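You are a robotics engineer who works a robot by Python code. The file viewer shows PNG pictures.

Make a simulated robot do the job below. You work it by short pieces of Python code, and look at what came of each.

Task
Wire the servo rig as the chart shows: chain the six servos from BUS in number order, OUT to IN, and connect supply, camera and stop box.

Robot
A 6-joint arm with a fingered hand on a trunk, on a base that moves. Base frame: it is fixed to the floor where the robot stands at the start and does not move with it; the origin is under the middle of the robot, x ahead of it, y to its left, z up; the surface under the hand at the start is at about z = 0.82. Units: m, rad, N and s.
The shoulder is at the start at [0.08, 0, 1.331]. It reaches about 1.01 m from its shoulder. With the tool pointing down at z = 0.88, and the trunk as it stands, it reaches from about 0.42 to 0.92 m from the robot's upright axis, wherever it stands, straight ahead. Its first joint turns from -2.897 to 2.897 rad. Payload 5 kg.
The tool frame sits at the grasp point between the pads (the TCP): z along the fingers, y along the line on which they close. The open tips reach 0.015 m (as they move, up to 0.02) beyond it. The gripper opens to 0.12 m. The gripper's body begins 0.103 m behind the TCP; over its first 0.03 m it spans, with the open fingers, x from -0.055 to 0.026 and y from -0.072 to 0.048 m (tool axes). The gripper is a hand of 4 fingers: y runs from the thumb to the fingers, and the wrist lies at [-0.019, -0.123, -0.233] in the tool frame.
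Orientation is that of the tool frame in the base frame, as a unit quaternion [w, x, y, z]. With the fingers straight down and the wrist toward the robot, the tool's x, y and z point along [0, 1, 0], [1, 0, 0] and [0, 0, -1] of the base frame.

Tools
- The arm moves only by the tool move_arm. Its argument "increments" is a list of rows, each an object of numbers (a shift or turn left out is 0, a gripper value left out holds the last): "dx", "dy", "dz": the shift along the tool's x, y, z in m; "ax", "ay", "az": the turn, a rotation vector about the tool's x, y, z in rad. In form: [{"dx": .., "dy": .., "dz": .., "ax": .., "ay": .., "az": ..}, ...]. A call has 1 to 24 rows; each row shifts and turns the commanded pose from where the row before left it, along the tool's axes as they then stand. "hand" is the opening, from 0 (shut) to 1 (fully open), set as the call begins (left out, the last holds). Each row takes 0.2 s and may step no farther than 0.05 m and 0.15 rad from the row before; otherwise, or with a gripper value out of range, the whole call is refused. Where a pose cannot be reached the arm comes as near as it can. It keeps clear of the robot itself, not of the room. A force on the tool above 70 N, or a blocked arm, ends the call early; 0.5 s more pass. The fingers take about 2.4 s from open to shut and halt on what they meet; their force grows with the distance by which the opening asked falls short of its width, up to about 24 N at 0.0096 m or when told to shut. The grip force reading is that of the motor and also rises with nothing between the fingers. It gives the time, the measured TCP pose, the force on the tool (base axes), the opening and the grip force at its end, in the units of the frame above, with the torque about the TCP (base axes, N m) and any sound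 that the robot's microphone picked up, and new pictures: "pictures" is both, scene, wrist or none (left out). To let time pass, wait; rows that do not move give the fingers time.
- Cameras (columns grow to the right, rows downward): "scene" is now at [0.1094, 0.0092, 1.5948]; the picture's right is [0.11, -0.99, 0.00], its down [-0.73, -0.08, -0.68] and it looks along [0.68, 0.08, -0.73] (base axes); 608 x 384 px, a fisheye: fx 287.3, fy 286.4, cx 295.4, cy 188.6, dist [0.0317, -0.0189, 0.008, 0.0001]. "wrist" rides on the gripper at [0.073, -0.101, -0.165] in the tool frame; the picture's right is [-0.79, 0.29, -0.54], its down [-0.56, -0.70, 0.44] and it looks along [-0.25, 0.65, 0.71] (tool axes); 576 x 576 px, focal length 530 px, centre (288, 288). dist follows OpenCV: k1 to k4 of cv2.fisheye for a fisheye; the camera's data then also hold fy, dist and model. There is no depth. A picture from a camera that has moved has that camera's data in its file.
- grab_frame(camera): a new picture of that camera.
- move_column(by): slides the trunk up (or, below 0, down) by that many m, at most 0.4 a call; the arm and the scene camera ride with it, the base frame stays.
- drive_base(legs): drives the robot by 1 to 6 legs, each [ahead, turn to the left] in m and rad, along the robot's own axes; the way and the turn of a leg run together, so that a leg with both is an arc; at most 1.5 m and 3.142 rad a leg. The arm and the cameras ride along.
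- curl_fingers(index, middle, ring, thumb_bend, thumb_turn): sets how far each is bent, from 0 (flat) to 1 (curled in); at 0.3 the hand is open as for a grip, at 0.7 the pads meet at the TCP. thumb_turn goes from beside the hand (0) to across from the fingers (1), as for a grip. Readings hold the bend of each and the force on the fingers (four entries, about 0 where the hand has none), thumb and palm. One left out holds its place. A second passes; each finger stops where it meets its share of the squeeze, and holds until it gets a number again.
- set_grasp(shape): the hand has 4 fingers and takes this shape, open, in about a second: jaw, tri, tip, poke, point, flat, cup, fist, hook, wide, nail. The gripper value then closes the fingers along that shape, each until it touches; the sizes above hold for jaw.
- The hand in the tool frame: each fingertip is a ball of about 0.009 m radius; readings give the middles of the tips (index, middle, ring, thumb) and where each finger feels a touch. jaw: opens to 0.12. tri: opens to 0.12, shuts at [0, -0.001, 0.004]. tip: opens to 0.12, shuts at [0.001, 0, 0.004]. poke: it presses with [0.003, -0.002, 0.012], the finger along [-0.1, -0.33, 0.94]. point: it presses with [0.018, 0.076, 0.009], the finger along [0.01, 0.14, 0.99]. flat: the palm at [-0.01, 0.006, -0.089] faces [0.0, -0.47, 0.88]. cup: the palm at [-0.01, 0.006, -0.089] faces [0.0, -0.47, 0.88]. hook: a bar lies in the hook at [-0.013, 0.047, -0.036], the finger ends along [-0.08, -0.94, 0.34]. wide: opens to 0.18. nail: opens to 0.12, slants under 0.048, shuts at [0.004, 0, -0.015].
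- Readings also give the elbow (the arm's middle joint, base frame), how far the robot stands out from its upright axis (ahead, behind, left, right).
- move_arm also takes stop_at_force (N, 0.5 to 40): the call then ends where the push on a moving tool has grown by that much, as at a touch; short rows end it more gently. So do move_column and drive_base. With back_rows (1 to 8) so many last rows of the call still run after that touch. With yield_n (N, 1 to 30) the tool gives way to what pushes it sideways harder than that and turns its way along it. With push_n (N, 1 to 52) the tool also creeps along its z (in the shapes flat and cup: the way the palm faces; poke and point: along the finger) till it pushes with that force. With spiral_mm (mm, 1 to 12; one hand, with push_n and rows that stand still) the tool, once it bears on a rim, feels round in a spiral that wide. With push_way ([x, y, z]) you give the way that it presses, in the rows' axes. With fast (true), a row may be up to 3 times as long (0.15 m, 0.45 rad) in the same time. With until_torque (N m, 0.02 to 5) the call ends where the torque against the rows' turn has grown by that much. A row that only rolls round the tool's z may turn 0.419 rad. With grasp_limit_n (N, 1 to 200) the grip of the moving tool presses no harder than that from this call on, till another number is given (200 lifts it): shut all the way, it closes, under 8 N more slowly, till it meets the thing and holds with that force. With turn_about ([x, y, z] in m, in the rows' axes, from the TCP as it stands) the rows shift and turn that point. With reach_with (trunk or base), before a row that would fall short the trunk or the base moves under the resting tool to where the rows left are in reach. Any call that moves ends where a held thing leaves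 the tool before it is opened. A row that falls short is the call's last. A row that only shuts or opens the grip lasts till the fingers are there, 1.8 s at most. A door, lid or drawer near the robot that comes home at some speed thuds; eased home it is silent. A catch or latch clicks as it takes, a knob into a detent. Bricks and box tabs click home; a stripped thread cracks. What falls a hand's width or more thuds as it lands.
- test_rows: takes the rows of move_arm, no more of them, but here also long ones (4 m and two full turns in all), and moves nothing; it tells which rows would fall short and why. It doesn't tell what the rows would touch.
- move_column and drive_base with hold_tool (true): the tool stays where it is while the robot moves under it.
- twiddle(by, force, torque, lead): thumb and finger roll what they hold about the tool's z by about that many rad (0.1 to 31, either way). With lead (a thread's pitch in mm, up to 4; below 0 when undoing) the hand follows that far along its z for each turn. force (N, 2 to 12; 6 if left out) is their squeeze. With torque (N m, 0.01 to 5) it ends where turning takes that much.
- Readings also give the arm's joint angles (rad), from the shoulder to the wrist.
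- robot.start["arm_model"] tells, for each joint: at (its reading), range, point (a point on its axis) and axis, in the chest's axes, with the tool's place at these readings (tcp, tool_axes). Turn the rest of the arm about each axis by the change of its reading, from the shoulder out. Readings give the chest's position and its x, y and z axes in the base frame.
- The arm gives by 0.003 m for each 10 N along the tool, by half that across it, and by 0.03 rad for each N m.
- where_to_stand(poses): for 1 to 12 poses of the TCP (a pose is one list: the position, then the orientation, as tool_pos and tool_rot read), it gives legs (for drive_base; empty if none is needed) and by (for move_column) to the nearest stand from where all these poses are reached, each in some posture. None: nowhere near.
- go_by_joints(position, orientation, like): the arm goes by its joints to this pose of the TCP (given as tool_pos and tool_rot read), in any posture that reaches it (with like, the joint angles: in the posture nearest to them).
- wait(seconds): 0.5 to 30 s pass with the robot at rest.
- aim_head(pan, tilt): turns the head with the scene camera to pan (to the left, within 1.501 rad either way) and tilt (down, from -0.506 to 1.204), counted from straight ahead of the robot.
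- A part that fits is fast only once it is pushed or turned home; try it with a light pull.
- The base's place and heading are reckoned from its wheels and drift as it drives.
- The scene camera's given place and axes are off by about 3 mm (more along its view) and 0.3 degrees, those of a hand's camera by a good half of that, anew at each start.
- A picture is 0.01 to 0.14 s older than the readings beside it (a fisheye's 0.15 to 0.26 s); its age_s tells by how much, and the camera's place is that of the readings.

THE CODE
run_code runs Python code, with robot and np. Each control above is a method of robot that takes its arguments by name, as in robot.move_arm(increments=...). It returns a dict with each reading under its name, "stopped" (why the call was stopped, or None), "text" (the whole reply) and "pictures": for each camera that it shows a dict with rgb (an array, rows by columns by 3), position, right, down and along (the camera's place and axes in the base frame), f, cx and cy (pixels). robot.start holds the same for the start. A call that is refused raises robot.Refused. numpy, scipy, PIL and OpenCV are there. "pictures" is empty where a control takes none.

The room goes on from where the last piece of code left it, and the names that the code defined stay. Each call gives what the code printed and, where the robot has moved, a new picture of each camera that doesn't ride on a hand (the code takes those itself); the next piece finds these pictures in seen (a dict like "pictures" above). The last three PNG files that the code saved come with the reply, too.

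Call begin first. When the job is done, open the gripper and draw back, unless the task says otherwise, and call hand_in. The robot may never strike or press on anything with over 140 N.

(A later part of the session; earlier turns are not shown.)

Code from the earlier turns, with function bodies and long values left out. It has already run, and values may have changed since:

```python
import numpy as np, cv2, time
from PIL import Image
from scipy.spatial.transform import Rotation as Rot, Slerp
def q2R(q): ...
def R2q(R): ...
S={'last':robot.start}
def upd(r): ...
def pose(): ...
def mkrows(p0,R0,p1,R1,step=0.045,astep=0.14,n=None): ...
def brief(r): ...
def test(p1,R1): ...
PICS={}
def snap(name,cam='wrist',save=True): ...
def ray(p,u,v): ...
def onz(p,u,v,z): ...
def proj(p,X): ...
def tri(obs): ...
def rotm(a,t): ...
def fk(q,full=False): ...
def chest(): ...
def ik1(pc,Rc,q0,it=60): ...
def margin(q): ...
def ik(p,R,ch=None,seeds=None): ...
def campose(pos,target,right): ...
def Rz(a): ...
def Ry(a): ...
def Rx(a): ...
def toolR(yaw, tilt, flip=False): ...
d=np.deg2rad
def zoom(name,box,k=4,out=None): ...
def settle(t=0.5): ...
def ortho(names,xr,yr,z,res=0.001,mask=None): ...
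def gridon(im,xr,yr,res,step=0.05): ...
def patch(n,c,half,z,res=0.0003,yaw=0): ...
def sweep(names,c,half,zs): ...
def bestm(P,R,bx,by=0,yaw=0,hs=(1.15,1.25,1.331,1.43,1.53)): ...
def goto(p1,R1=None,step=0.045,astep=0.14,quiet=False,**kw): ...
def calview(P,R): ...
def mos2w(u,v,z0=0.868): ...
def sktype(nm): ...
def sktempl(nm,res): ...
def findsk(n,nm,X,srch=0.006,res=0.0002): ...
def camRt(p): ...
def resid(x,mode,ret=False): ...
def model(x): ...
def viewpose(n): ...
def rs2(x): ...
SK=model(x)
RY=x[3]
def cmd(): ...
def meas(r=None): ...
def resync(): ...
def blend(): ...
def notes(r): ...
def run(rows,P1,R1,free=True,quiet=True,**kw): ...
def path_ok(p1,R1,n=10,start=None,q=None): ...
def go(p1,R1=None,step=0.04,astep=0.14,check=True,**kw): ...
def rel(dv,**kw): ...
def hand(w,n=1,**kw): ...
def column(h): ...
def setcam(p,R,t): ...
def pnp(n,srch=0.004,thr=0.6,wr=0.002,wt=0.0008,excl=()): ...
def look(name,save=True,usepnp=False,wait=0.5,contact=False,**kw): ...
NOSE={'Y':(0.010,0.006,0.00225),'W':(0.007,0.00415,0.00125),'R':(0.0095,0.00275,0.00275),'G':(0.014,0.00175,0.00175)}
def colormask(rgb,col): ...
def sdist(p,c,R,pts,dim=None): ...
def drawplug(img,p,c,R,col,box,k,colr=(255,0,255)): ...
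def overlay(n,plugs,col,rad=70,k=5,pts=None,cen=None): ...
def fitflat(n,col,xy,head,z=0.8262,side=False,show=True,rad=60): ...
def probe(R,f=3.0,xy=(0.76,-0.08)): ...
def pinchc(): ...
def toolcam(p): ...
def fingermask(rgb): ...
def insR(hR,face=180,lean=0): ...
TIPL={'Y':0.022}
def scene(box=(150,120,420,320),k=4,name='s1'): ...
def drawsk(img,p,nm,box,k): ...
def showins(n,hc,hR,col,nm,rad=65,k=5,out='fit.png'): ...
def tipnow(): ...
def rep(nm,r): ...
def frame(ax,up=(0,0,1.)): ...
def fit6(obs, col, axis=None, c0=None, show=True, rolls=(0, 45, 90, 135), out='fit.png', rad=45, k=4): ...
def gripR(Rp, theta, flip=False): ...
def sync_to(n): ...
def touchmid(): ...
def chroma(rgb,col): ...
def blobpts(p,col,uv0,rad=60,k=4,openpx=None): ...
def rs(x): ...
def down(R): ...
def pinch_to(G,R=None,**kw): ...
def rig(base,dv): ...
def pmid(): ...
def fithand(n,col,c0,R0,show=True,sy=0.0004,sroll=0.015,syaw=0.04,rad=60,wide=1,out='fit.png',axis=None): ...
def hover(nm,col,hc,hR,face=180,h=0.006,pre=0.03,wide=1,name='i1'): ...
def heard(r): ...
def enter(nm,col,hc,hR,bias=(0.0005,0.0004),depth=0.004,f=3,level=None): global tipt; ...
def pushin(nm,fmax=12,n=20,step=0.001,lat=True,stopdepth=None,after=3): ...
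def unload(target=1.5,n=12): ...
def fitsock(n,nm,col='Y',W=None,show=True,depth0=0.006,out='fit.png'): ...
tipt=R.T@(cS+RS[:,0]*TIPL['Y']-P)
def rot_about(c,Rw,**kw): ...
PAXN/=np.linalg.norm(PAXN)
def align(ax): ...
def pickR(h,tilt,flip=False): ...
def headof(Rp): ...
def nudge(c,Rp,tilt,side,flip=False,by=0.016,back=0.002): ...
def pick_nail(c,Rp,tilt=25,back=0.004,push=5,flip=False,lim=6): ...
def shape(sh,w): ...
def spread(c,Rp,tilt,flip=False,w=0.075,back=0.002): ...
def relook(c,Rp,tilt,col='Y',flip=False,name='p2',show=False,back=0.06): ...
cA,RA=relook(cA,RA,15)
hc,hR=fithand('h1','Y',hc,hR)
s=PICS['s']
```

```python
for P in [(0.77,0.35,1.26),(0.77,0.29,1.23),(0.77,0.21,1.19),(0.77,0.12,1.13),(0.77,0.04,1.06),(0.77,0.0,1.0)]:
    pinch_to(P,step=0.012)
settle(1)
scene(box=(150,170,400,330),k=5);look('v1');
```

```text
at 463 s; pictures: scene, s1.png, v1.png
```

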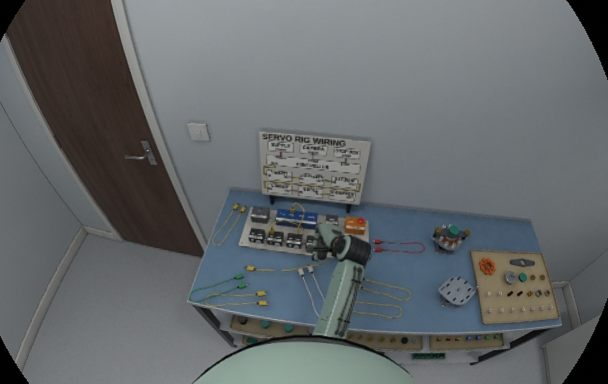

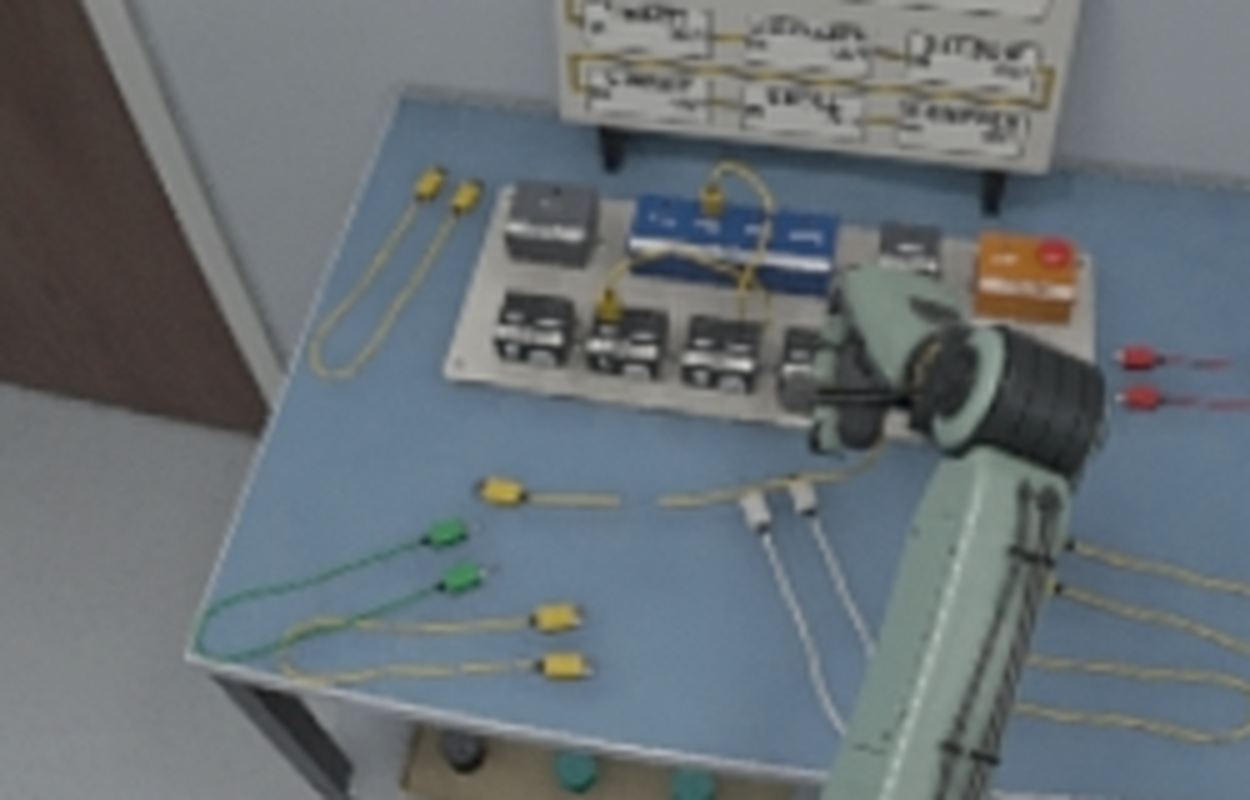

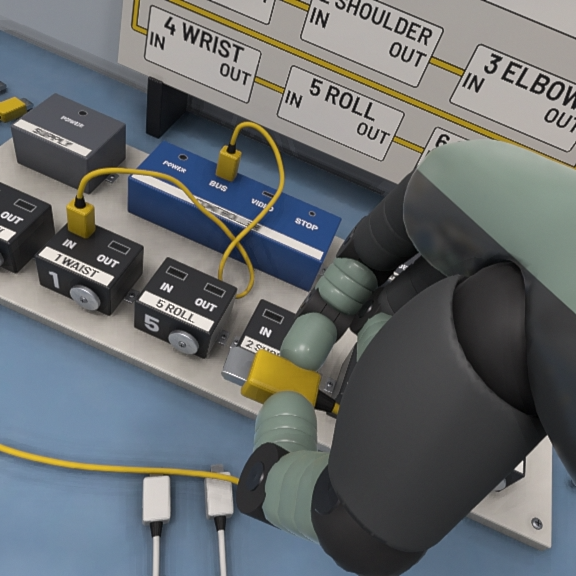

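```python
r=column(1.331);brief(r)
def grip(lim):
    r=upd(robot.move_arm(increments=[{}]*4,hand=0,grasp_limit_n=lim));notes(r);return r
def refit(col='Y',name='h1',show=False,theta=None,**kw):
    global hc,hR
    look(name,usepnp=True,save=False)
    if theta is not None:
        off=hR.T@(pmid()-hc);hR=gripR(np.eye(3),d(theta)).T;hc=pmid()-hR@off
    hc,hR=fithand(name,col,hc,hR,show=show,**kw);sync_to(name);S['pc']=pmid()
def pivot(wall,col='Y',t0=55,t1=45,pull=0.002,lim=8):
    off=hR.T@(pmid()-hc);L=TIPL[col]-off[0];hz=L-0.0055
    A=align(PAXN)
    pinch_to(rig(wall,[0.022,0,hz+0.035]),toolR(RY,d(t0),True)@A,step=0.02,astep=0.1)
    refit(col);grip(lim)
    pinch_to(rig(wall,[0.022,0,hz]),step=0.005)
    xe=NOSE[col][2]-off[2]-pull
    r=pinch_to(rig(wall,[xe,0,hz]),step=0.001,free=False);r=settle();print('pull',r['mean force'],r['finger forces'])
    r=pinch_to(rig(wall,[xe,0,hz]),toolR(RY,d(t1),True)@A,astep=0.025,free=False);r=settle();print('turn',r['mean force'],r['finger forces'])
    pinch_to(rig(wall,[xe+0.008,0,hz]),step=0.003);grip(200);pinch_to(rig(wall,[0.008,0,hz+0.03]),step=0.01)
    refit(col,theta=t1+3,show=True)
refit(theta=85)
pinch_to([0.84,-0.01,0.98],toolR(d(-40),d(25),True),step=0.02,astep=0.1)
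pivot(rig(SK['2O'],[0.011,0.005,0]))
Image.fromarray(PICS['h1']['rgb']).save('h1.png')
```

```text
t 466.6 pos [0.7731, 0.0018, 0.9873] F [0.4, 0.2, -0.1] M [-0.03, 0.02, -0.01] w 0.0087 ff [10.6, 0.1, 0.0, 0.0, 10.5, 0.0] stopped None
pnp ['3O', '1O', '5I', '5O', 'SP', 'CP', 'CS'] 0.04 [-0.0004 -0.0005 -0.0004  0.0004 -0.0002  0.    ]
hand fit used 172 / 287 theta 80.3 roll,yaw 0.002 -0.008 pinch in plug [-4.7  0.   3.1]
pnp ['3I', '3O', '1O', '5I', '5O', '2I', '2O', '6I'] 0.12 [ 0.0026 -0.0002 -0.0007  0.      0.0002 -0.0003]
hand fit used 211 / 306 theta 77.3 roll,yaw -0.001 0.045 pinch in plug [-4.1 -0.1  3.6]
pull [1.34, 0.18, 0.52] [5.0, 0.0, 0.1, 0.0, 4.7, 0.0]
turn [1.24, -0.29, 0.1] [4.9, 0.0, 0.1, 0.0, 4.8, 0.0]
pnp ['3I', '3O', '1O', '5I', '5O', '2I', '2O', '6I', 'CP'] 0.13 [-0.0014  0.0015  0.0024 -0.0006  0.0003 -0.0004]
hand fit used 162 / 304 theta 44.9 roll,yaw 0.0 -0.033 pinch in plug [-4.3 -0.2  3.6]
at 488 s; pictures: scene, fit.png, h1.png
```

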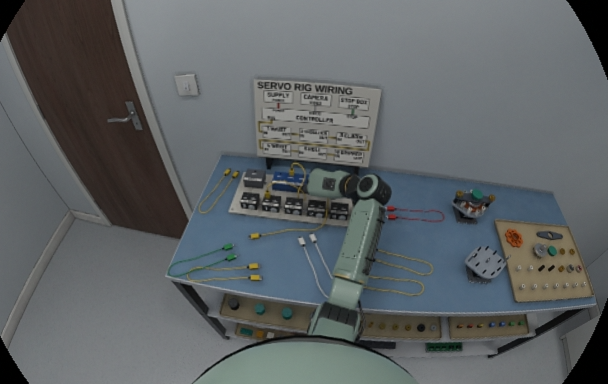

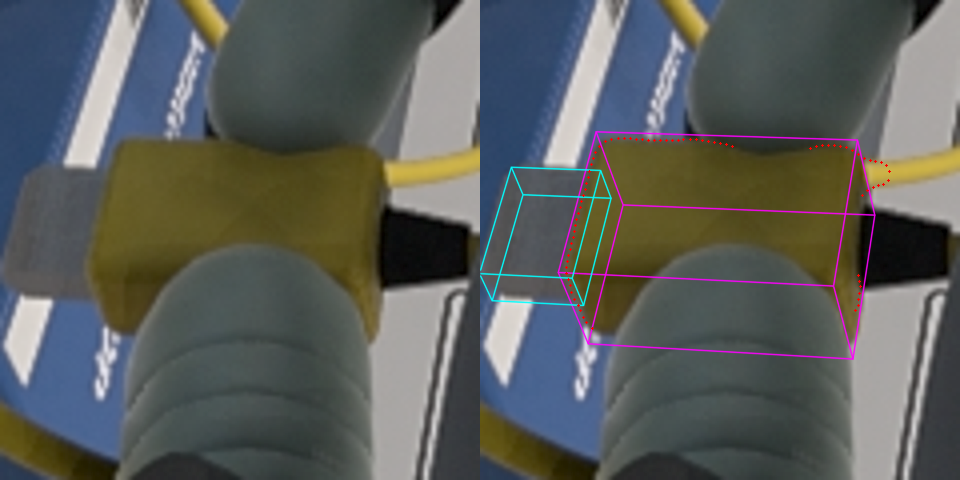

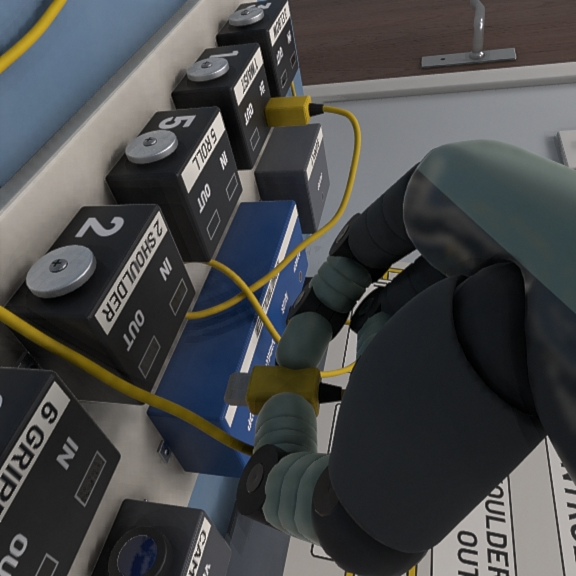

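```python
def tilt_report(n,nm,col='Y',wide=1,out='fit.png',rad=50,k=4):
    global hc,hR,tipt
    look(n,contact=True,usepnp=True,save=False);hc,hR=fithand(n,col,hc,hR,show=False,wide=wide);tipt=hc+hR[:,0]*TIPL[col]
    return showins(n,hc,hR,col,nm,rad=rad,k=k,out=out)
def hover(nm,col='Y',face=180,h=0.005,pre=0.025,wide=1,name='i1',save=False):
    global hc,hR,tipt
    Ri=insR(hR,face);tipt=hc+hR[:,0]*TIPL[col]
    go(SK[nm]+[0,0,pre]-Ri@tipt,Ri,step=0.02,astep=0.1)
    go(SK[nm]+[0,0,h]-Ri@tipt,Ri,step=0.01)
    look(name,usepnp=True,save=save);hc,hR=fithand(name,col,hc,hR,show=False,wide=wide);showins(name,hc,hR,col,nm,rad=50,k=4,out='z1.png');sync_to(name)
hover('2I')
r=enter('2I','Y',hc,hR,level=180)
e=tilt_report('i2','2I')
```

```text
pnp ['1O', '5I', '5O', '2I'] 0.09 [-0.0009  0.0001  0.0013 -0.0004  0.0001 -0.0001]
hand fit used 233 / 368 theta 45.5 roll,yaw -0.001 -0.033 pinch in plug [-4.4 -0.3  3.5]
tip-socket (rig frame, mm) [-1.21 -0.64  4.76] axis [-0.011 -0.003 -1.   ] wide [ 0.004 -1.     0.003]
t 494.8 pos [0.9095, 0.0214, 0.8829] F [0.1, -0.6, 0.2] M [0.02, 0.05, 0.03] w 0.0073 ff [18.5, 0.0, 0.0, 0.1, 19.1, 0.1] stopped stopped in row 18: the force on the tool changed by as much as was asked; the commanded pose now lies on the row's line, as far along as the tool got
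tip [ 0.5 -1.2 -2.2] F [0.1, -0.6, 0.2] None ff [18.5, 0.0, 0.0, 0.1, 19.1, 0.1] w 0.0073 stop True
pnp ['1O', '5I'] 0.05 [ 0.0005 -0.      0.0003  0.0001 -0.0002  0.0006]
hand fit used 231 / 340 theta 49.6 roll,yaw -0.003 -0.022 pinch in plug [-4.6 -0.   4.2]
tip-socket (rig frame, mm) [ 0.36  0.14 -2.08] axis [-0.068  0.014 -0.998] wide [-0.003 -1.    -0.011]
at 495 s; pictures: scene, z1.png, fit.png
```

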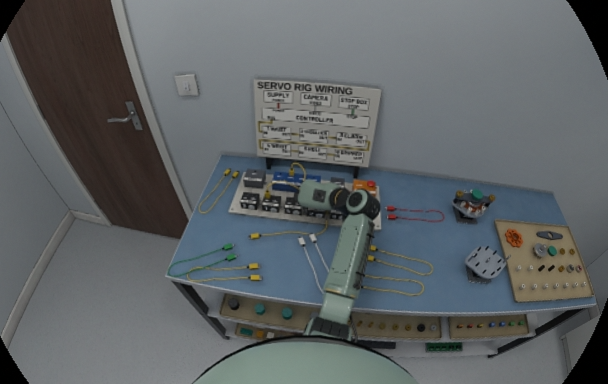

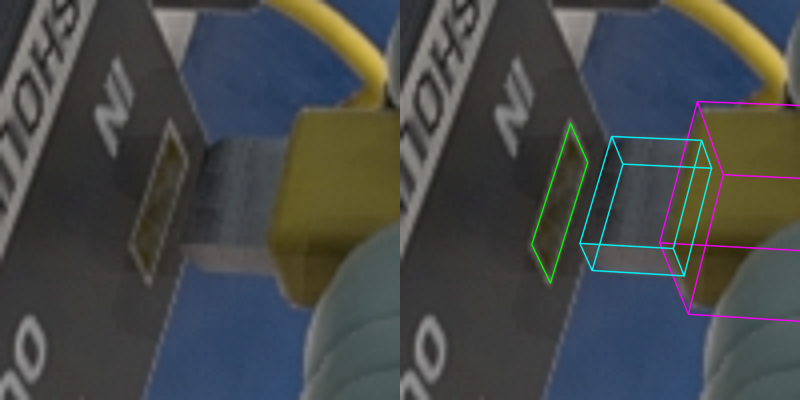

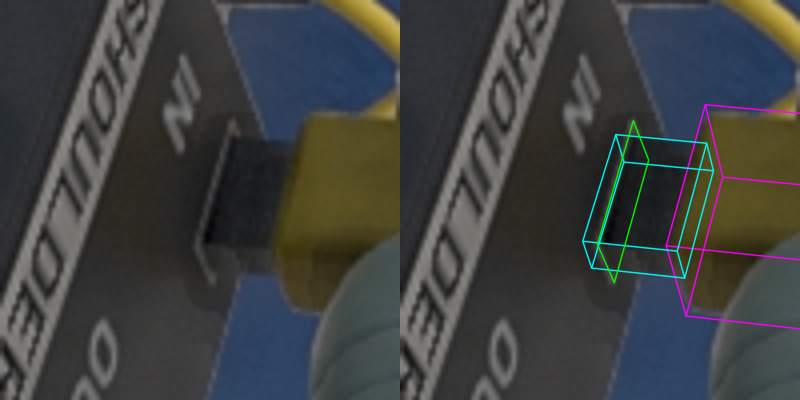

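```python
def straighten(gain=0.7):
    P,R=cmd();a=(R@hR)[:,0];L=np.linalg.norm(tipt-pmid());rel(np.r_[a[:2]*L*gain,0],free=False)
def release(nm,col='Y',w=0.024,W=None,show=True):
    unload();hand(w,4);look('r1',usepnp=True,save=False);sync_to('r1');return fitsock('r1',nm,col,W=W,depth0=0.008,show=show)
def retreat(up=0.06,back=0.04):
    R=cmd()[1];go(cmd()[0]-back*R[:,2]+[0,0,0.01],step=0.01);go(cmd()[0]+[-0.03,0,up],step=0.02)
sync_to('i2');straighten()
ok=pushin('2I',fmax=13,after=5)
cS,RS,dep=release('2I')
```

```text
-3.9:(0.4 -0.0 1.0) | -4.2:(-0.0 -0.1 2.0) | -4.3:(-0.1 0.1 2.9) | -4.4:(0.3 0.1 4.3) | -4.4:(0.1 0.0 5.4) | -4.5:(-0.8 -0.4 6.0) | -5.4:(-1.2 -0.2 7.4) | -5.6:(-0.6 -0.8 7.7) | -6.3:(-0.7 -0.2 9.2) | -7.6:(0.6 -0.2 6.9)heard: snap | -9.3:(0.8 -0.0 7.3) | -10.1:(0.9 -1.1 7.4) | -10.6:(0.6 -0.5 9.6) | -10.7:(-1.0 -2.2 9.4) | -10.8:(-1.9 -0.9 11.1)
ff [25.8, 0.1, 0.1, 0.0, 26.6, 0.1] stopped None snap True
t 510.8 pos [0.9085, 0.0222, 0.8743] F [0.7, -0.4, 7.9] M [-0.07, 0.1, 0.01] w 0.0078 ff [25.3, 0.0, 0.1, 0.1, 25.4, 0.0] stopped None
pnp: none
in socket 2I depth mm 8.7 axis [-0.006 -0.012 -1.   ] used 171 254
at 515 s; pictures: scene, fit.png
```

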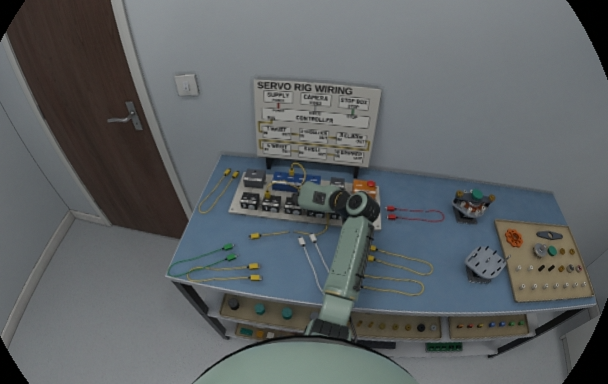

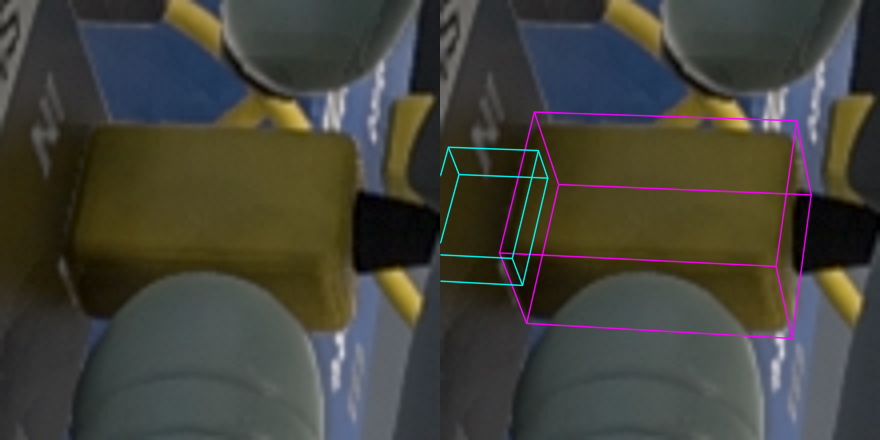

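```python
retreat()
hand(0.026,4)
go([0.78,0.14,0.95],toolR(d(95),d(25)))
go([0.765,0.175,0.85],toolR(d(95),d(25)))
look('p1',usepnp=True);sync_to('p1')
cA,RA,_=fitflat('p1','Y',(0.765,0.235),d(92),show=False)
```

```text
pnp ['3I', '3O', 'SP', 'CP'] 0.09 [ 0.0003 -0.0006  0.002   0.0002 -0.0007 -0.0002]
Traceback (most recent call last):
  File "code66", line 7, in <module>
    cA,RA,_=fitflat('p1','Y',(0.765,0.235),d(92),show=False)
            ~~~~~~~^^^^^^^^^^^^^^^^^^^^^^^^^^^^^^^^^^^^^^^^^
  File "code19", line 52, in fitflat
    p=PICS[n];c=np.r_[xy[:2],z];pts,cen=blobpts(p,col,proj(p,c)[0],rad=rad,openpx=0.0055*530/np.linalg.norm(c-p['position']))
                                ^^^^^^^
TypeError: cannot unpack non-iterable NoneType object
at 524 s; pictures: scene, p1.png
```

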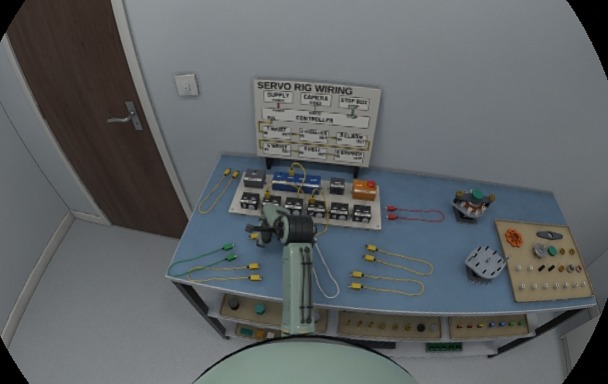

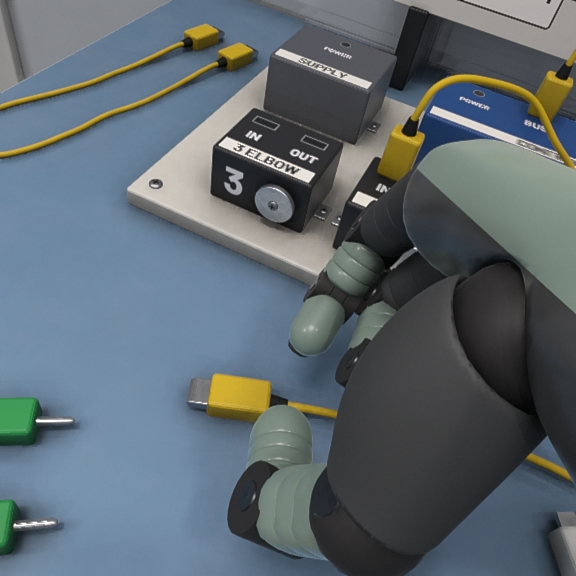

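```python
c_=onz(PICS['p1'],239,398,0.8262);cA,RA,_=fitflat('p1','Y',c_,d(100),show=False)
hc,hR=pick_nail(cA,RA,25,back=0.005)
refit(show=True)
pinch_to([0.78,0.18,0.93],step=0.02)
pinch_to([0.84,0.13,0.96],toolR(d(-20),d(40),True),step=0.02,astep=0.1)
refit()
hover('5I',save=True,pre=0.04)
```

```text
flat [0.7699 0.1934 0.8262] 107.9 inl 0.8 mean -0.08
t 528.2 pos [0.7698, 0.1934, 0.8137] F [-1.1, 0.4, 1.5] M [-0.02, 0.04, -0.02] w 0.0258 ff [0.0, 0.0, 0.0, 0.0, 1.7, 0.0] stopped stopped in row 11: the force on the tool changed by as much as was asked; the commanded pose now lies on the row's line, as far along as the tool got
touch at [-1.5  0.9 -0.6] [None, None, None, [-0.0022, -0.0206, -0.0065]]
closed [-0.1  0.2 -1.3] 0.0115 [7.9, 0.1, 0.0, 0.0, 7.7, 0.1]
lifted 0.0102 [9.1, 0.0, 0.0, 0.0, 9.2, 0.0] [[0.0041, 0.0054, -0.0122], None, None, [0.0041, -0.0103, -0.0142]]
pnp ['3I', 'SP'] 0.04 [-0.0003 -0.      0.0002 -0.0008  0.0001 -0.0011]
hand fit used 203 / 302 theta 62.2 roll,yaw 0.001 -0.002 pinch in plug [-3.7 -0.3  2.4]
pnp ['3I', '3O', '1O', '5I', '5O', 'CV'] 0.08 [ 0.0006  0.0006 -0.0024  0.0003 -0.0001  0.0004]
hand fit used 187 / 295 theta 72.1 roll,yaw 0.001 -0.022 pinch in plug [-2.4 -0.1  3.7]
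pnp: none
hand fit used 162 / 301 theta 70.9 roll,yaw 0.002 -0.068 pinch in plug [-2.7 -0.3  2.6]
tip-socket (rig frame, mm) [-0.35 -1.66  5.4 ] axis [ 0.02  -0.048 -0.999] wide [-0.005 -0.999  0.046]
at 542 s; pictures: scene, fit.png, i1.png, z1.png
```

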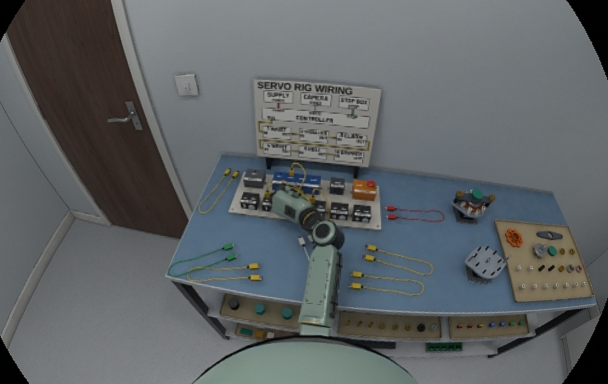

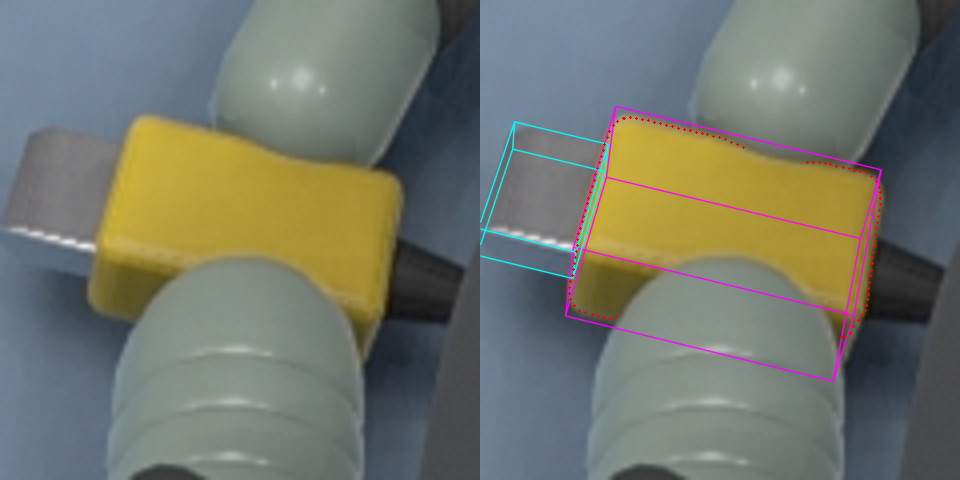

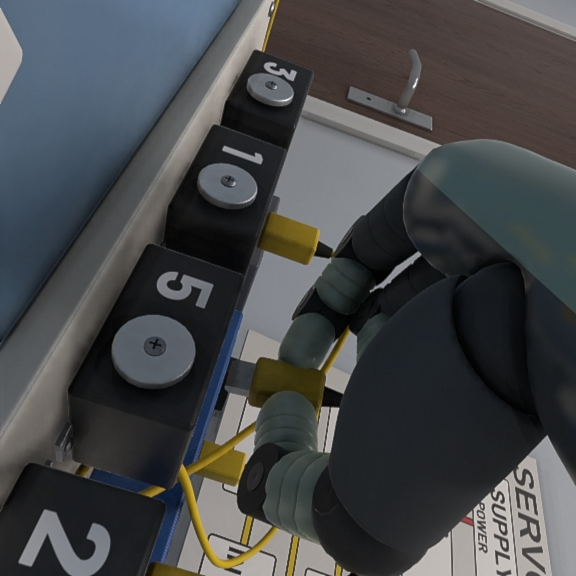

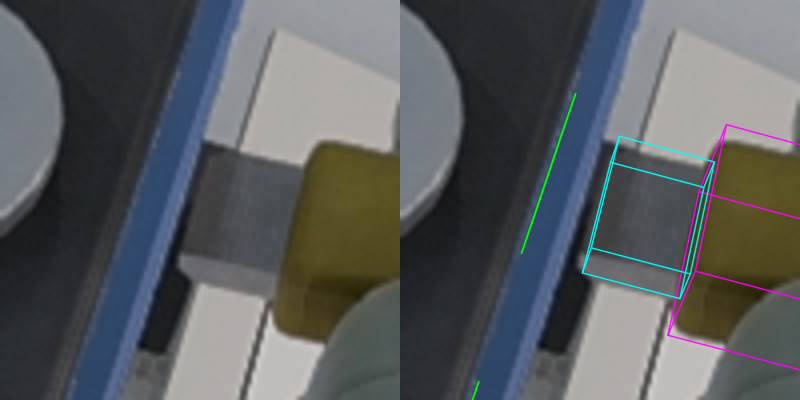

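```python
r=enter('5I','Y',hc,hR,bias=(0.0003,0.0003))
e=tilt_report('i2','5I')
```

```text
t 546.8 pos [0.9147, 0.1001, 0.8898] F [0.3, 1.2, 5.1] M [0.07, 0.05, 0.01] w 0.0069 ff [18.9, 0.0, 0.0, 0.0, 17.7, 0.0] stopped stopped in row 17: the force on the tool changed by as much as was asked; the commanded pose now lies on the row's line, as far along as the tool got
tip [-0.2  0.8  0.4] F [0.3, 1.2, 5.1] None ff [18.9, 0.0, 0.0, 0.0, 17.7, 0.0] w 0.0069 stop True
pnp: none
hand fit used 151 / 282 theta 69.5 roll,yaw 0.001 -0.093 pinch in plug [-1.8 -0.3  1.7]
tip-socket (rig frame, mm) [1.67 1.92 0.01] axis [ 0.043 -0.075 -0.996] wide [-0.009 -0.997  0.072]
at 547 s; pictures: scene, fit.png
```

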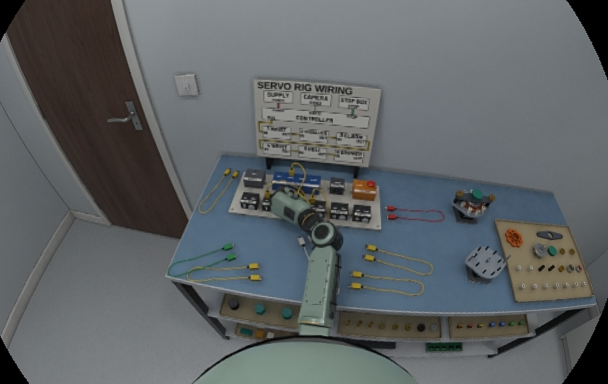

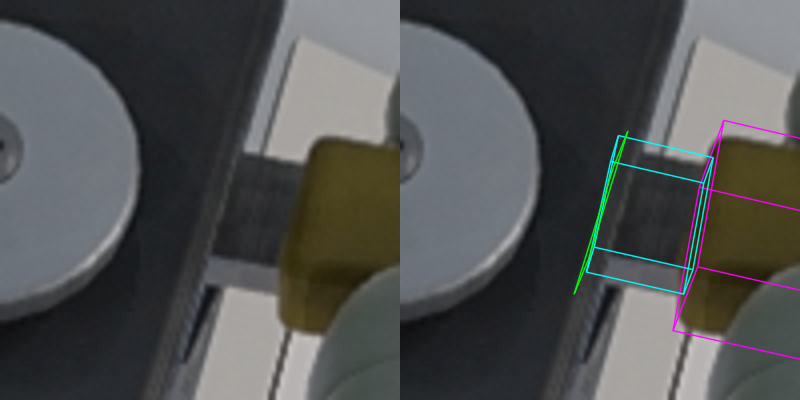

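```python
def retry(nm,dx,dy,f=3,up=0.004,dn=0.007):
    rel([0,0,up],step=0.002,free=False);rel(Rz(RY)@[dx,dy,0],free=False)
    r=rel([0,0,-up-dn],step=0.0005,stop_at_force=f);rep(nm,r);return r
sync_to('i2');r=retry('5I',-0.0022,-0.0015)
e=tilt_report('i2','5I')
```

```text
t 552.0 pos [0.9121, 0.0979, 0.8874] F [0.1, 1.2, 1.4] M [0.01, 0.02, -0.01] w 0.0069 ff [16.3, 0.0, 0.1, 0.1, 16.2, 0.1] stopped stopped in row 13: the force on the tool changed by as much as was asked; the commanded pose now lies on the row's line, as far along as the tool got
tip [-0.6 -1.  -0.8] F [0.1, 1.2, 1.4] None ff [16.3, 0.0, 0.1, 0.1, 16.2, 0.1] w 0.0069 stop True
pnp: none
hand fit used 201 / 348 theta 70.5 roll,yaw 0.002 -0.095 pinch in plug [-2.5 -0.3  2.2]
tip-socket (rig frame, mm) [-2.73 -0.11 -0.12] axis [ 0.027 -0.075 -0.997] wide [-0.008 -0.997  0.074]
at 552 s; pictures: scene, fit.png
```

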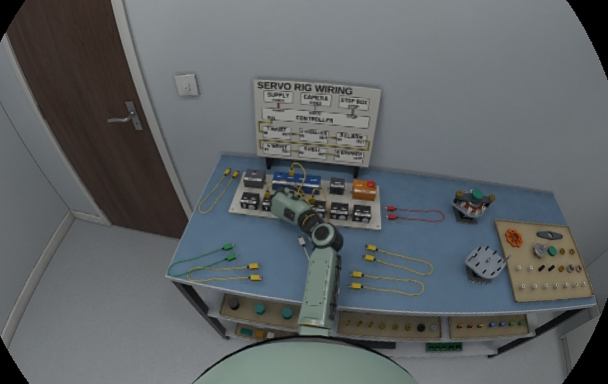

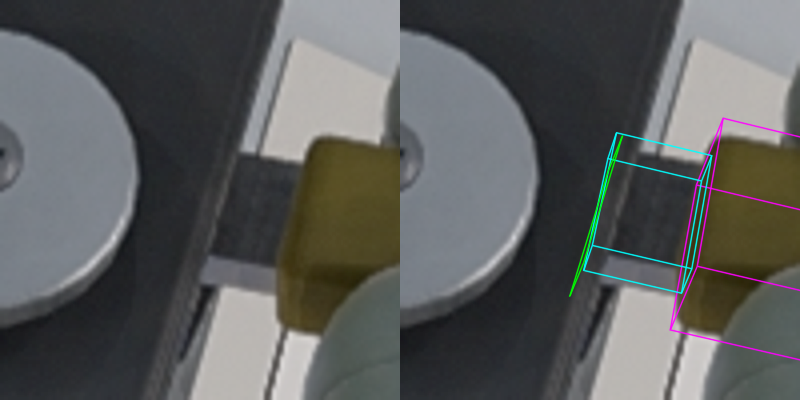

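```python
def spiral(nm,mm=4,f=6,n=3):
    R=cmd()[1];r=upd(robot.move_arm(increments=[{}]*n,push_n=f,spiral_mm=mm,push_way=down(R)));notes(r);resync();rep(nm,r);return r
rel([0,0,0.004],step=0.002,free=False)
P,R=cmd();tw=P+R@tipt;rot_about(tw,Rot.from_rotvec(Rz(RY)@[0.06,0,0]).as_matrix(),astep=0.03,free=False)
rel([0.0012,0,-0.002],free=False)
r=spiral('5I')
e=tilt_report('i2','5I')
```

```text
> the tool went since the first touch: [-0.0018, 0.0011, -0.0094]
tip [ -3.   -1.  -10.1] F [0.6, 0.2, 1.3] [-0.7, 0.2, 3.11] ff [24.5, 0.0, 0.0, 0.1, 24.1, 0.0] w 0.0042 stop True
pnp: none
hand fit used 142 / 257 theta 20.1 roll,yaw -0.004 -0.016 pinch in plug [ 1.3 -0.1  3.6]
tip-socket (rig frame, mm) [13.9   0.37  4.97] axis [ 0.782 -0.006 -0.624] wide [-0.009 -0.998 -0.06 ]
at 561 s; pictures: scene, fit.png
```

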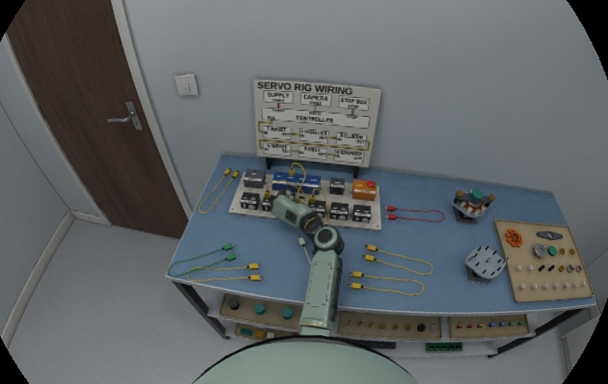

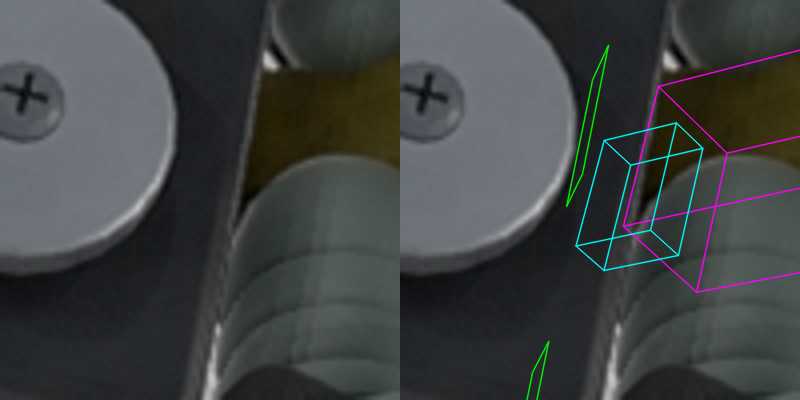

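```python
print(S['last']['text'])
r=rel([0,0,0.02],step=0.004,free=False,quiet=False)
r=rel([-0.005,0,0.03],step=0.008,quiet=False);print(r['fingertips'],r.get('touch'))
look('h1',usepnp=True);zoom('h1',(210,320,370,480),5,'z1')
```

```text
time: 560.4
tool_pos: [0.9114, 0.0979, 0.8786]
tool_rot: [0.586, 0.048, 0.807, 0.059]
contact_force: [-0.2, 0.6, 1.7]
mean force: [-0.37, 0.08, 2.35]
moment: [0.0, 0.0, 0.03]
gripper_width: 0.0051
gripper_force: 19.6
shape: nail
bend: [0.74, 1.0, 1.0, 0.48, 1.0]
finger forces: [17.5, 0.0, 0.1, 0.0, 17.3, 0.0]
fingertips: [[0.0049, 0.0118, -0.0124], [-0.0109, -0.0023, -0.0704], [-0.0333, -0.0046, -0.0788], [0.0004, -0.0165, -0.0166]]
touch: [[0.0025, 0.0058, -0.0098], -, -, [-0.0022, -0.0093, -0.0119]]
joint angles: [0.072, 0.162, 0.0, 1.56, 1.206, -0.819, -2.463]
elbow: [0.3558, -0.0095, 0.937]
trunk travel left (down, up): [-0.61, 0.23]
robot x, y, heading: [0.1746, 0.0013, -0.008]
stands out: [0.74, 0.296, 0.338, 0.338]
chest position: [0.1699, -0.0006, 1.33]
chest axes: [[1.0, -0.0052, 0.0002], [0.0052, 1.0, 0.0], [-0.0002, 0.0, 1.0]]
head pan, tilt: [0.115, 0.82]
t 562.3 pos [0.9128, 0.0988, 0.8954] F [0.3, 0.2, -0.6] M [-0.01, 0.0, 0.01] w 0.0051 ff [14.9, 0.0, 0.1, 0.0, 14.8, 0.0] stopped None
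t 563.4 pos [0.9065, 0.0983, 0.9251] F [-0.9, 0.9, -0.4] M [-0.01, -0.01, -0.01] w 0.0051 ff [14.9, 0.0, 0.0, 0.0, 14.8, 0.0] stopped None
[[0.0054, 0.0119, -0.013], [-0.0109, -0.0023, -0.0704], [-0.0331, -0.0058, -0.078], [0.0007, -0.017, -0.0158]] [[0.0047, 0.0061, -0.0132], None, None, [0.0, -0.0085, -0.0133]]
pnp: none
at 564 s; pictures: scene, h1.png, z1.png
```

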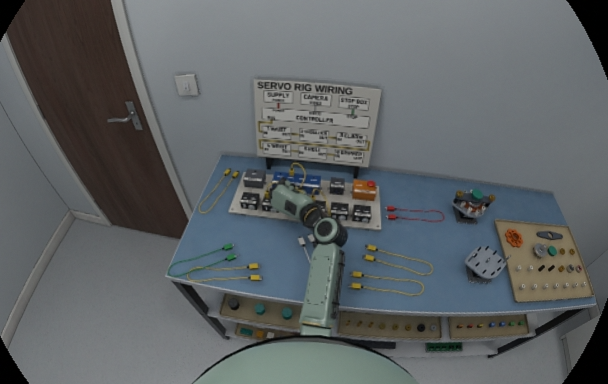

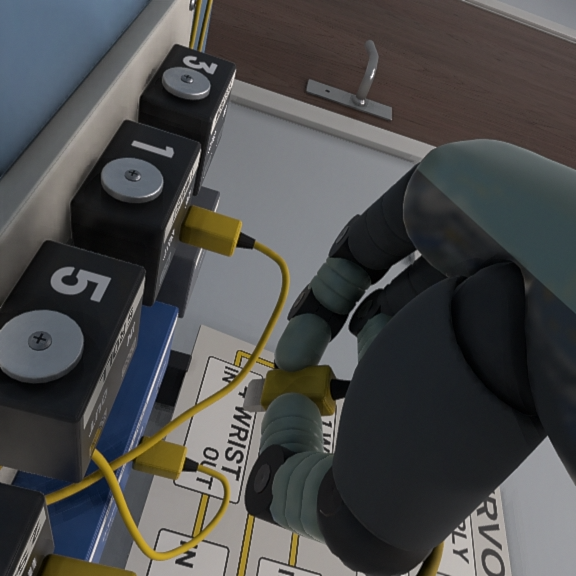

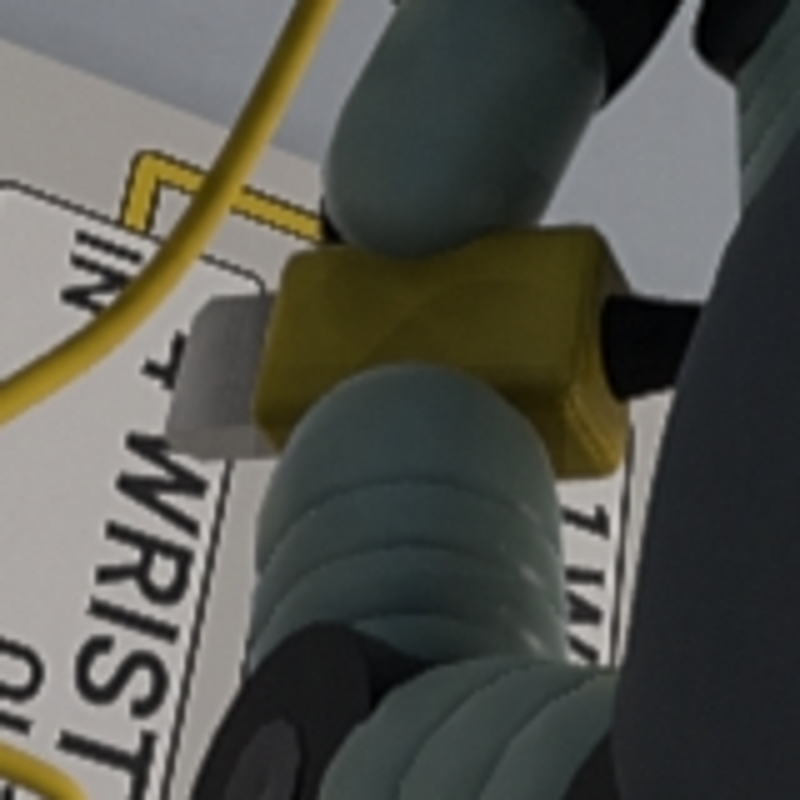

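```python
S['pax']=np.array([0.15,1,0.07])
refit(theta=38,show=False,sroll=0.03);print(hR)
Ri=insR(hR);tipt=hc+hR[:,0]*TIPL['Y']
go(SK['5I']+[0,0,0.04]-Ri@tipt,Ri,step=0.02,astep=0.1)
refit(show=True,sroll=0.03);print(S['last']['fingertips'],S['last']['touch'])
hover('5I',save=True)
```

```text
pnp: none
hand fit used 124 / 301 theta 36.6 roll,yaw 0.004 0.02 pinch in plug [-0.2 -0.   3.6]
[[ 0.591  -0.133   0.7956]
 [-0.1246 -0.9895 -0.0729]
 [ 0.797  -0.0561 -0.6014]]
pnp ['3I', '3O', '1O', '5I', '5O'] 0.06 [ 0.001  -0.0001 -0.0003  0.0001 -0.0003  0.0008]
hand fit used 142 / 288 theta 36.4 roll,yaw 0.019 0.055 pinch in plug [-0.6  0.1  3.7]
[[0.0051, 0.0116, -0.013], [-0.0112, -0.0019, -0.0688], [-0.0331, -0.0058, -0.078], [0.0007, -0.017, -0.0158]] [[0.0039, 0.0058, -0.0121], None, None, [-0.0007, -0.0099, -0.0138]]
pnp ['3I', '3O', '1O'] 0.05 [-0.     -0.     -0.     -0.     -0.0001 -0.0003]
hand fit used 136 / 287 theta 36.1 roll,yaw 0.002 0.046 pinch in plug [-0.5 -0.1  4.1]
tip-socket (rig frame, mm) [-0.14 -0.21  4.48] axis [ 0.004 -0.01  -1.   ] wide [ 0.018 -1.     0.01 ]
at 569 s; pictures: scene, fit.png, i1.png, z1.png
```

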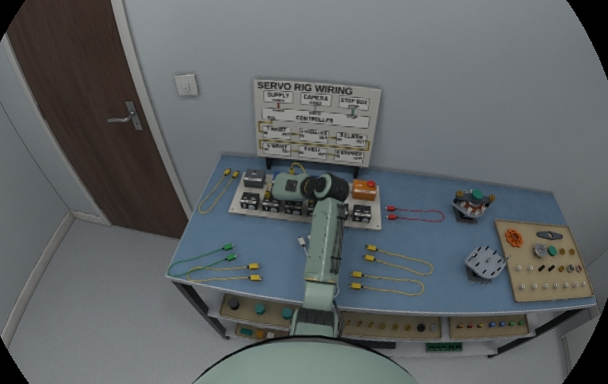

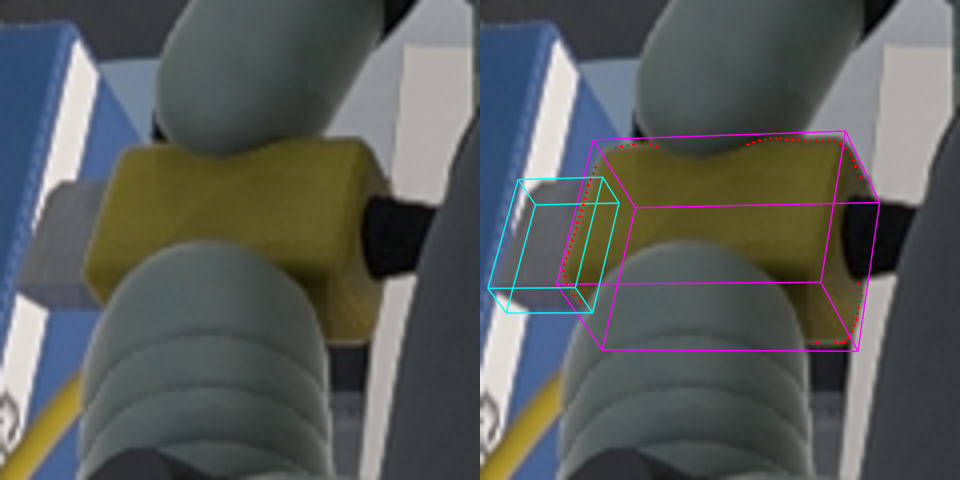

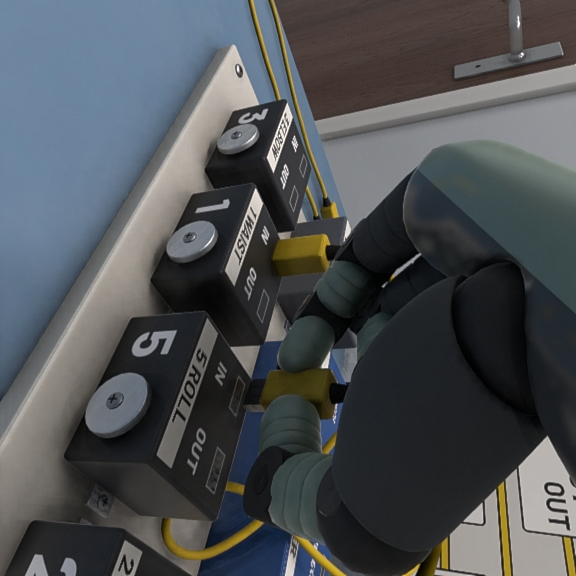

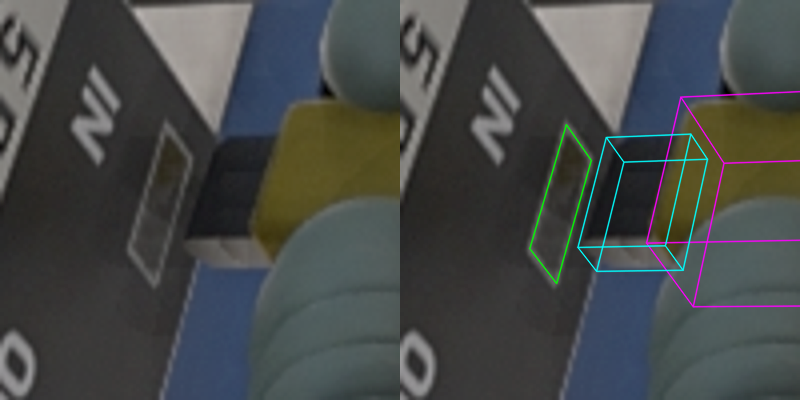

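```python
r=enter('5I','Y',hc,hR,bias=(0.0,0.0))
e=tilt_report('i2','5I')
```

```text
t 572.1 pos [0.9092, 0.0985, 0.8778] F [-0.5, -0.6, -0.8] M [-0.01, 0.0, 0.0] w 0.0056 ff [17.6, 0.1, 0.1, 0.0, 18.0, 0.0] stopped stopped in row 13: the force on the tool changed by as much as was asked; the commanded pose now lies on the row's line, as far along as the tool got
tip [ 0.3  0.6 -1. ] F [-0.5, -0.6, -0.8] None ff [17.6, 0.1, 0.1, 0.0, 18.0, 0.0] w 0.0056 stop True
pnp ['3I', '3O'] 0.04 [ 0.0003 -0.      0.0002 -0.0001 -0.      0.0001]
hand fit used 145 / 280 theta 35.8 roll,yaw 0.003 0.034 pinch in plug [-0.2 -0.2  3.7]
tip-socket (rig frame, mm) [ 0.    0.79 -0.77] axis [ 0.006 -0.021 -1.   ] wide [ 0.019 -1.     0.021]
at 573 s; pictures: scene, fit.png
```

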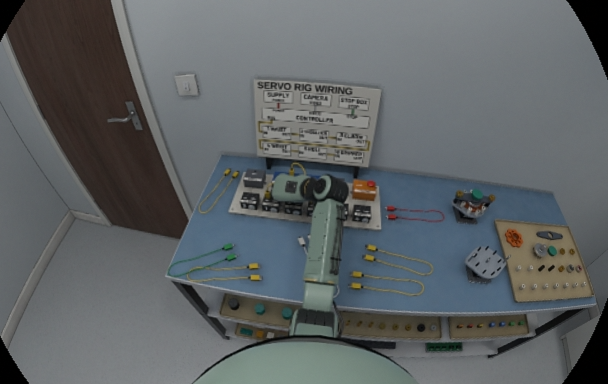

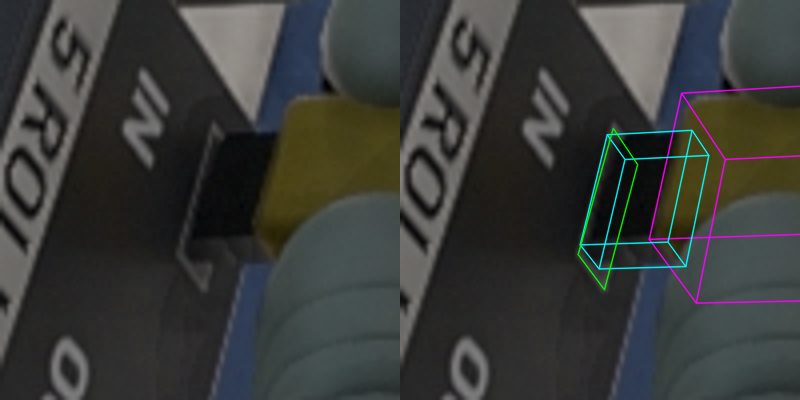

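```python
sync_to('i2');r=retry('5I',-0.0003,-0.0010,up=0.002,dn=0.006)
e=tilt_report('i2','5I')
```

```text
t 576.4 pos [0.9094, 0.0992, 0.877] F [1.0, 0.5, 1.6] M [-0.02, -0.01, 0.02] w 0.0055 ff [16.1, 0.0, 0.0, 0.1, 16.4, 0.1] stopped stopped in row 10: the force on the tool changed by as much as was asked; the commanded pose now lies on the row's line, as far along as the tool got
tip [ 0.4  1.  -1.5] F [1.0, 0.5, 1.6] None ff [16.1, 0.0, 0.0, 0.1, 16.4, 0.1] w 0.0055 stop True
pnp ['3I', '3O'] 0.06 [ 0.      0.      0.0005 -0.0004  0.0001 -0.0002]
hand fit used 147 / 286 theta 35.9 roll,yaw 0.002 0.025 pinch in plug [-0.5 -0.1  3.6]
tip-socket (rig frame, mm) [-0.11  0.22 -1.86] axis [ 0.003 -0.031 -1.   ] wide [ 0.02  -0.999  0.031]
at 577 s; pictures: scene, fit.png
```

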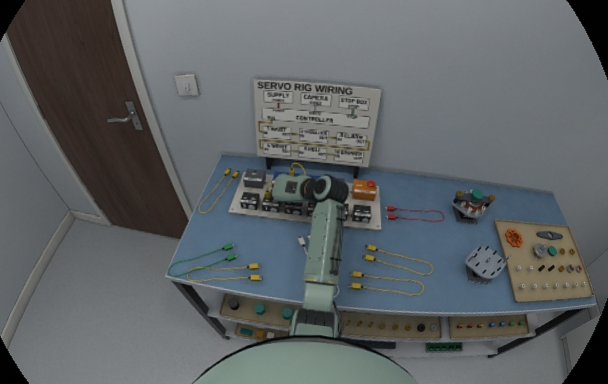

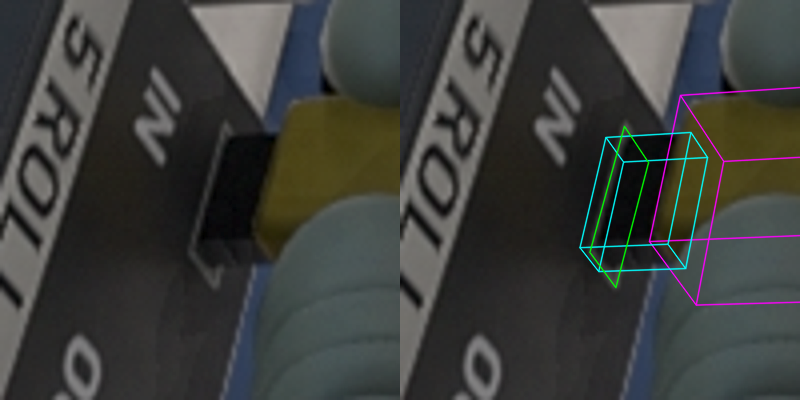

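```python
sync_to('i2')
ok=pushin('5I',fmax=6.8,n=10)
look('i3',contact=True,usepnp=True,save=False);cS,RS,dep=fitsock('i3','5I',depth0=0.004)
```

```text
-2.1:(-0.4 -0.3 2.2) | -3.7:(-0.5 0.8 3.1) | -3.8:(-2.3 0.8 2.1) | -4.1:(-0.3 0.8 3.5) | -4.9:(-1.3 1.3 4.8) | -5.0:(-0.3 0.8 5.9) | -5.2:(-0.5 0.1 7.3)
ff [28.5, 0.1, 0.0, 0.1, 28.3, 0.0] stopped None snap False
pnp ['3I', '3O'] 0.04 [ 0.0005 -0.      0.0001  0.0001 -0.      0.0004]
in socket 5I depth mm 3.9 axis [ 0.038 -0.06  -0.997] used 144 281
at 584 s; pictures: scene, fit.png
```

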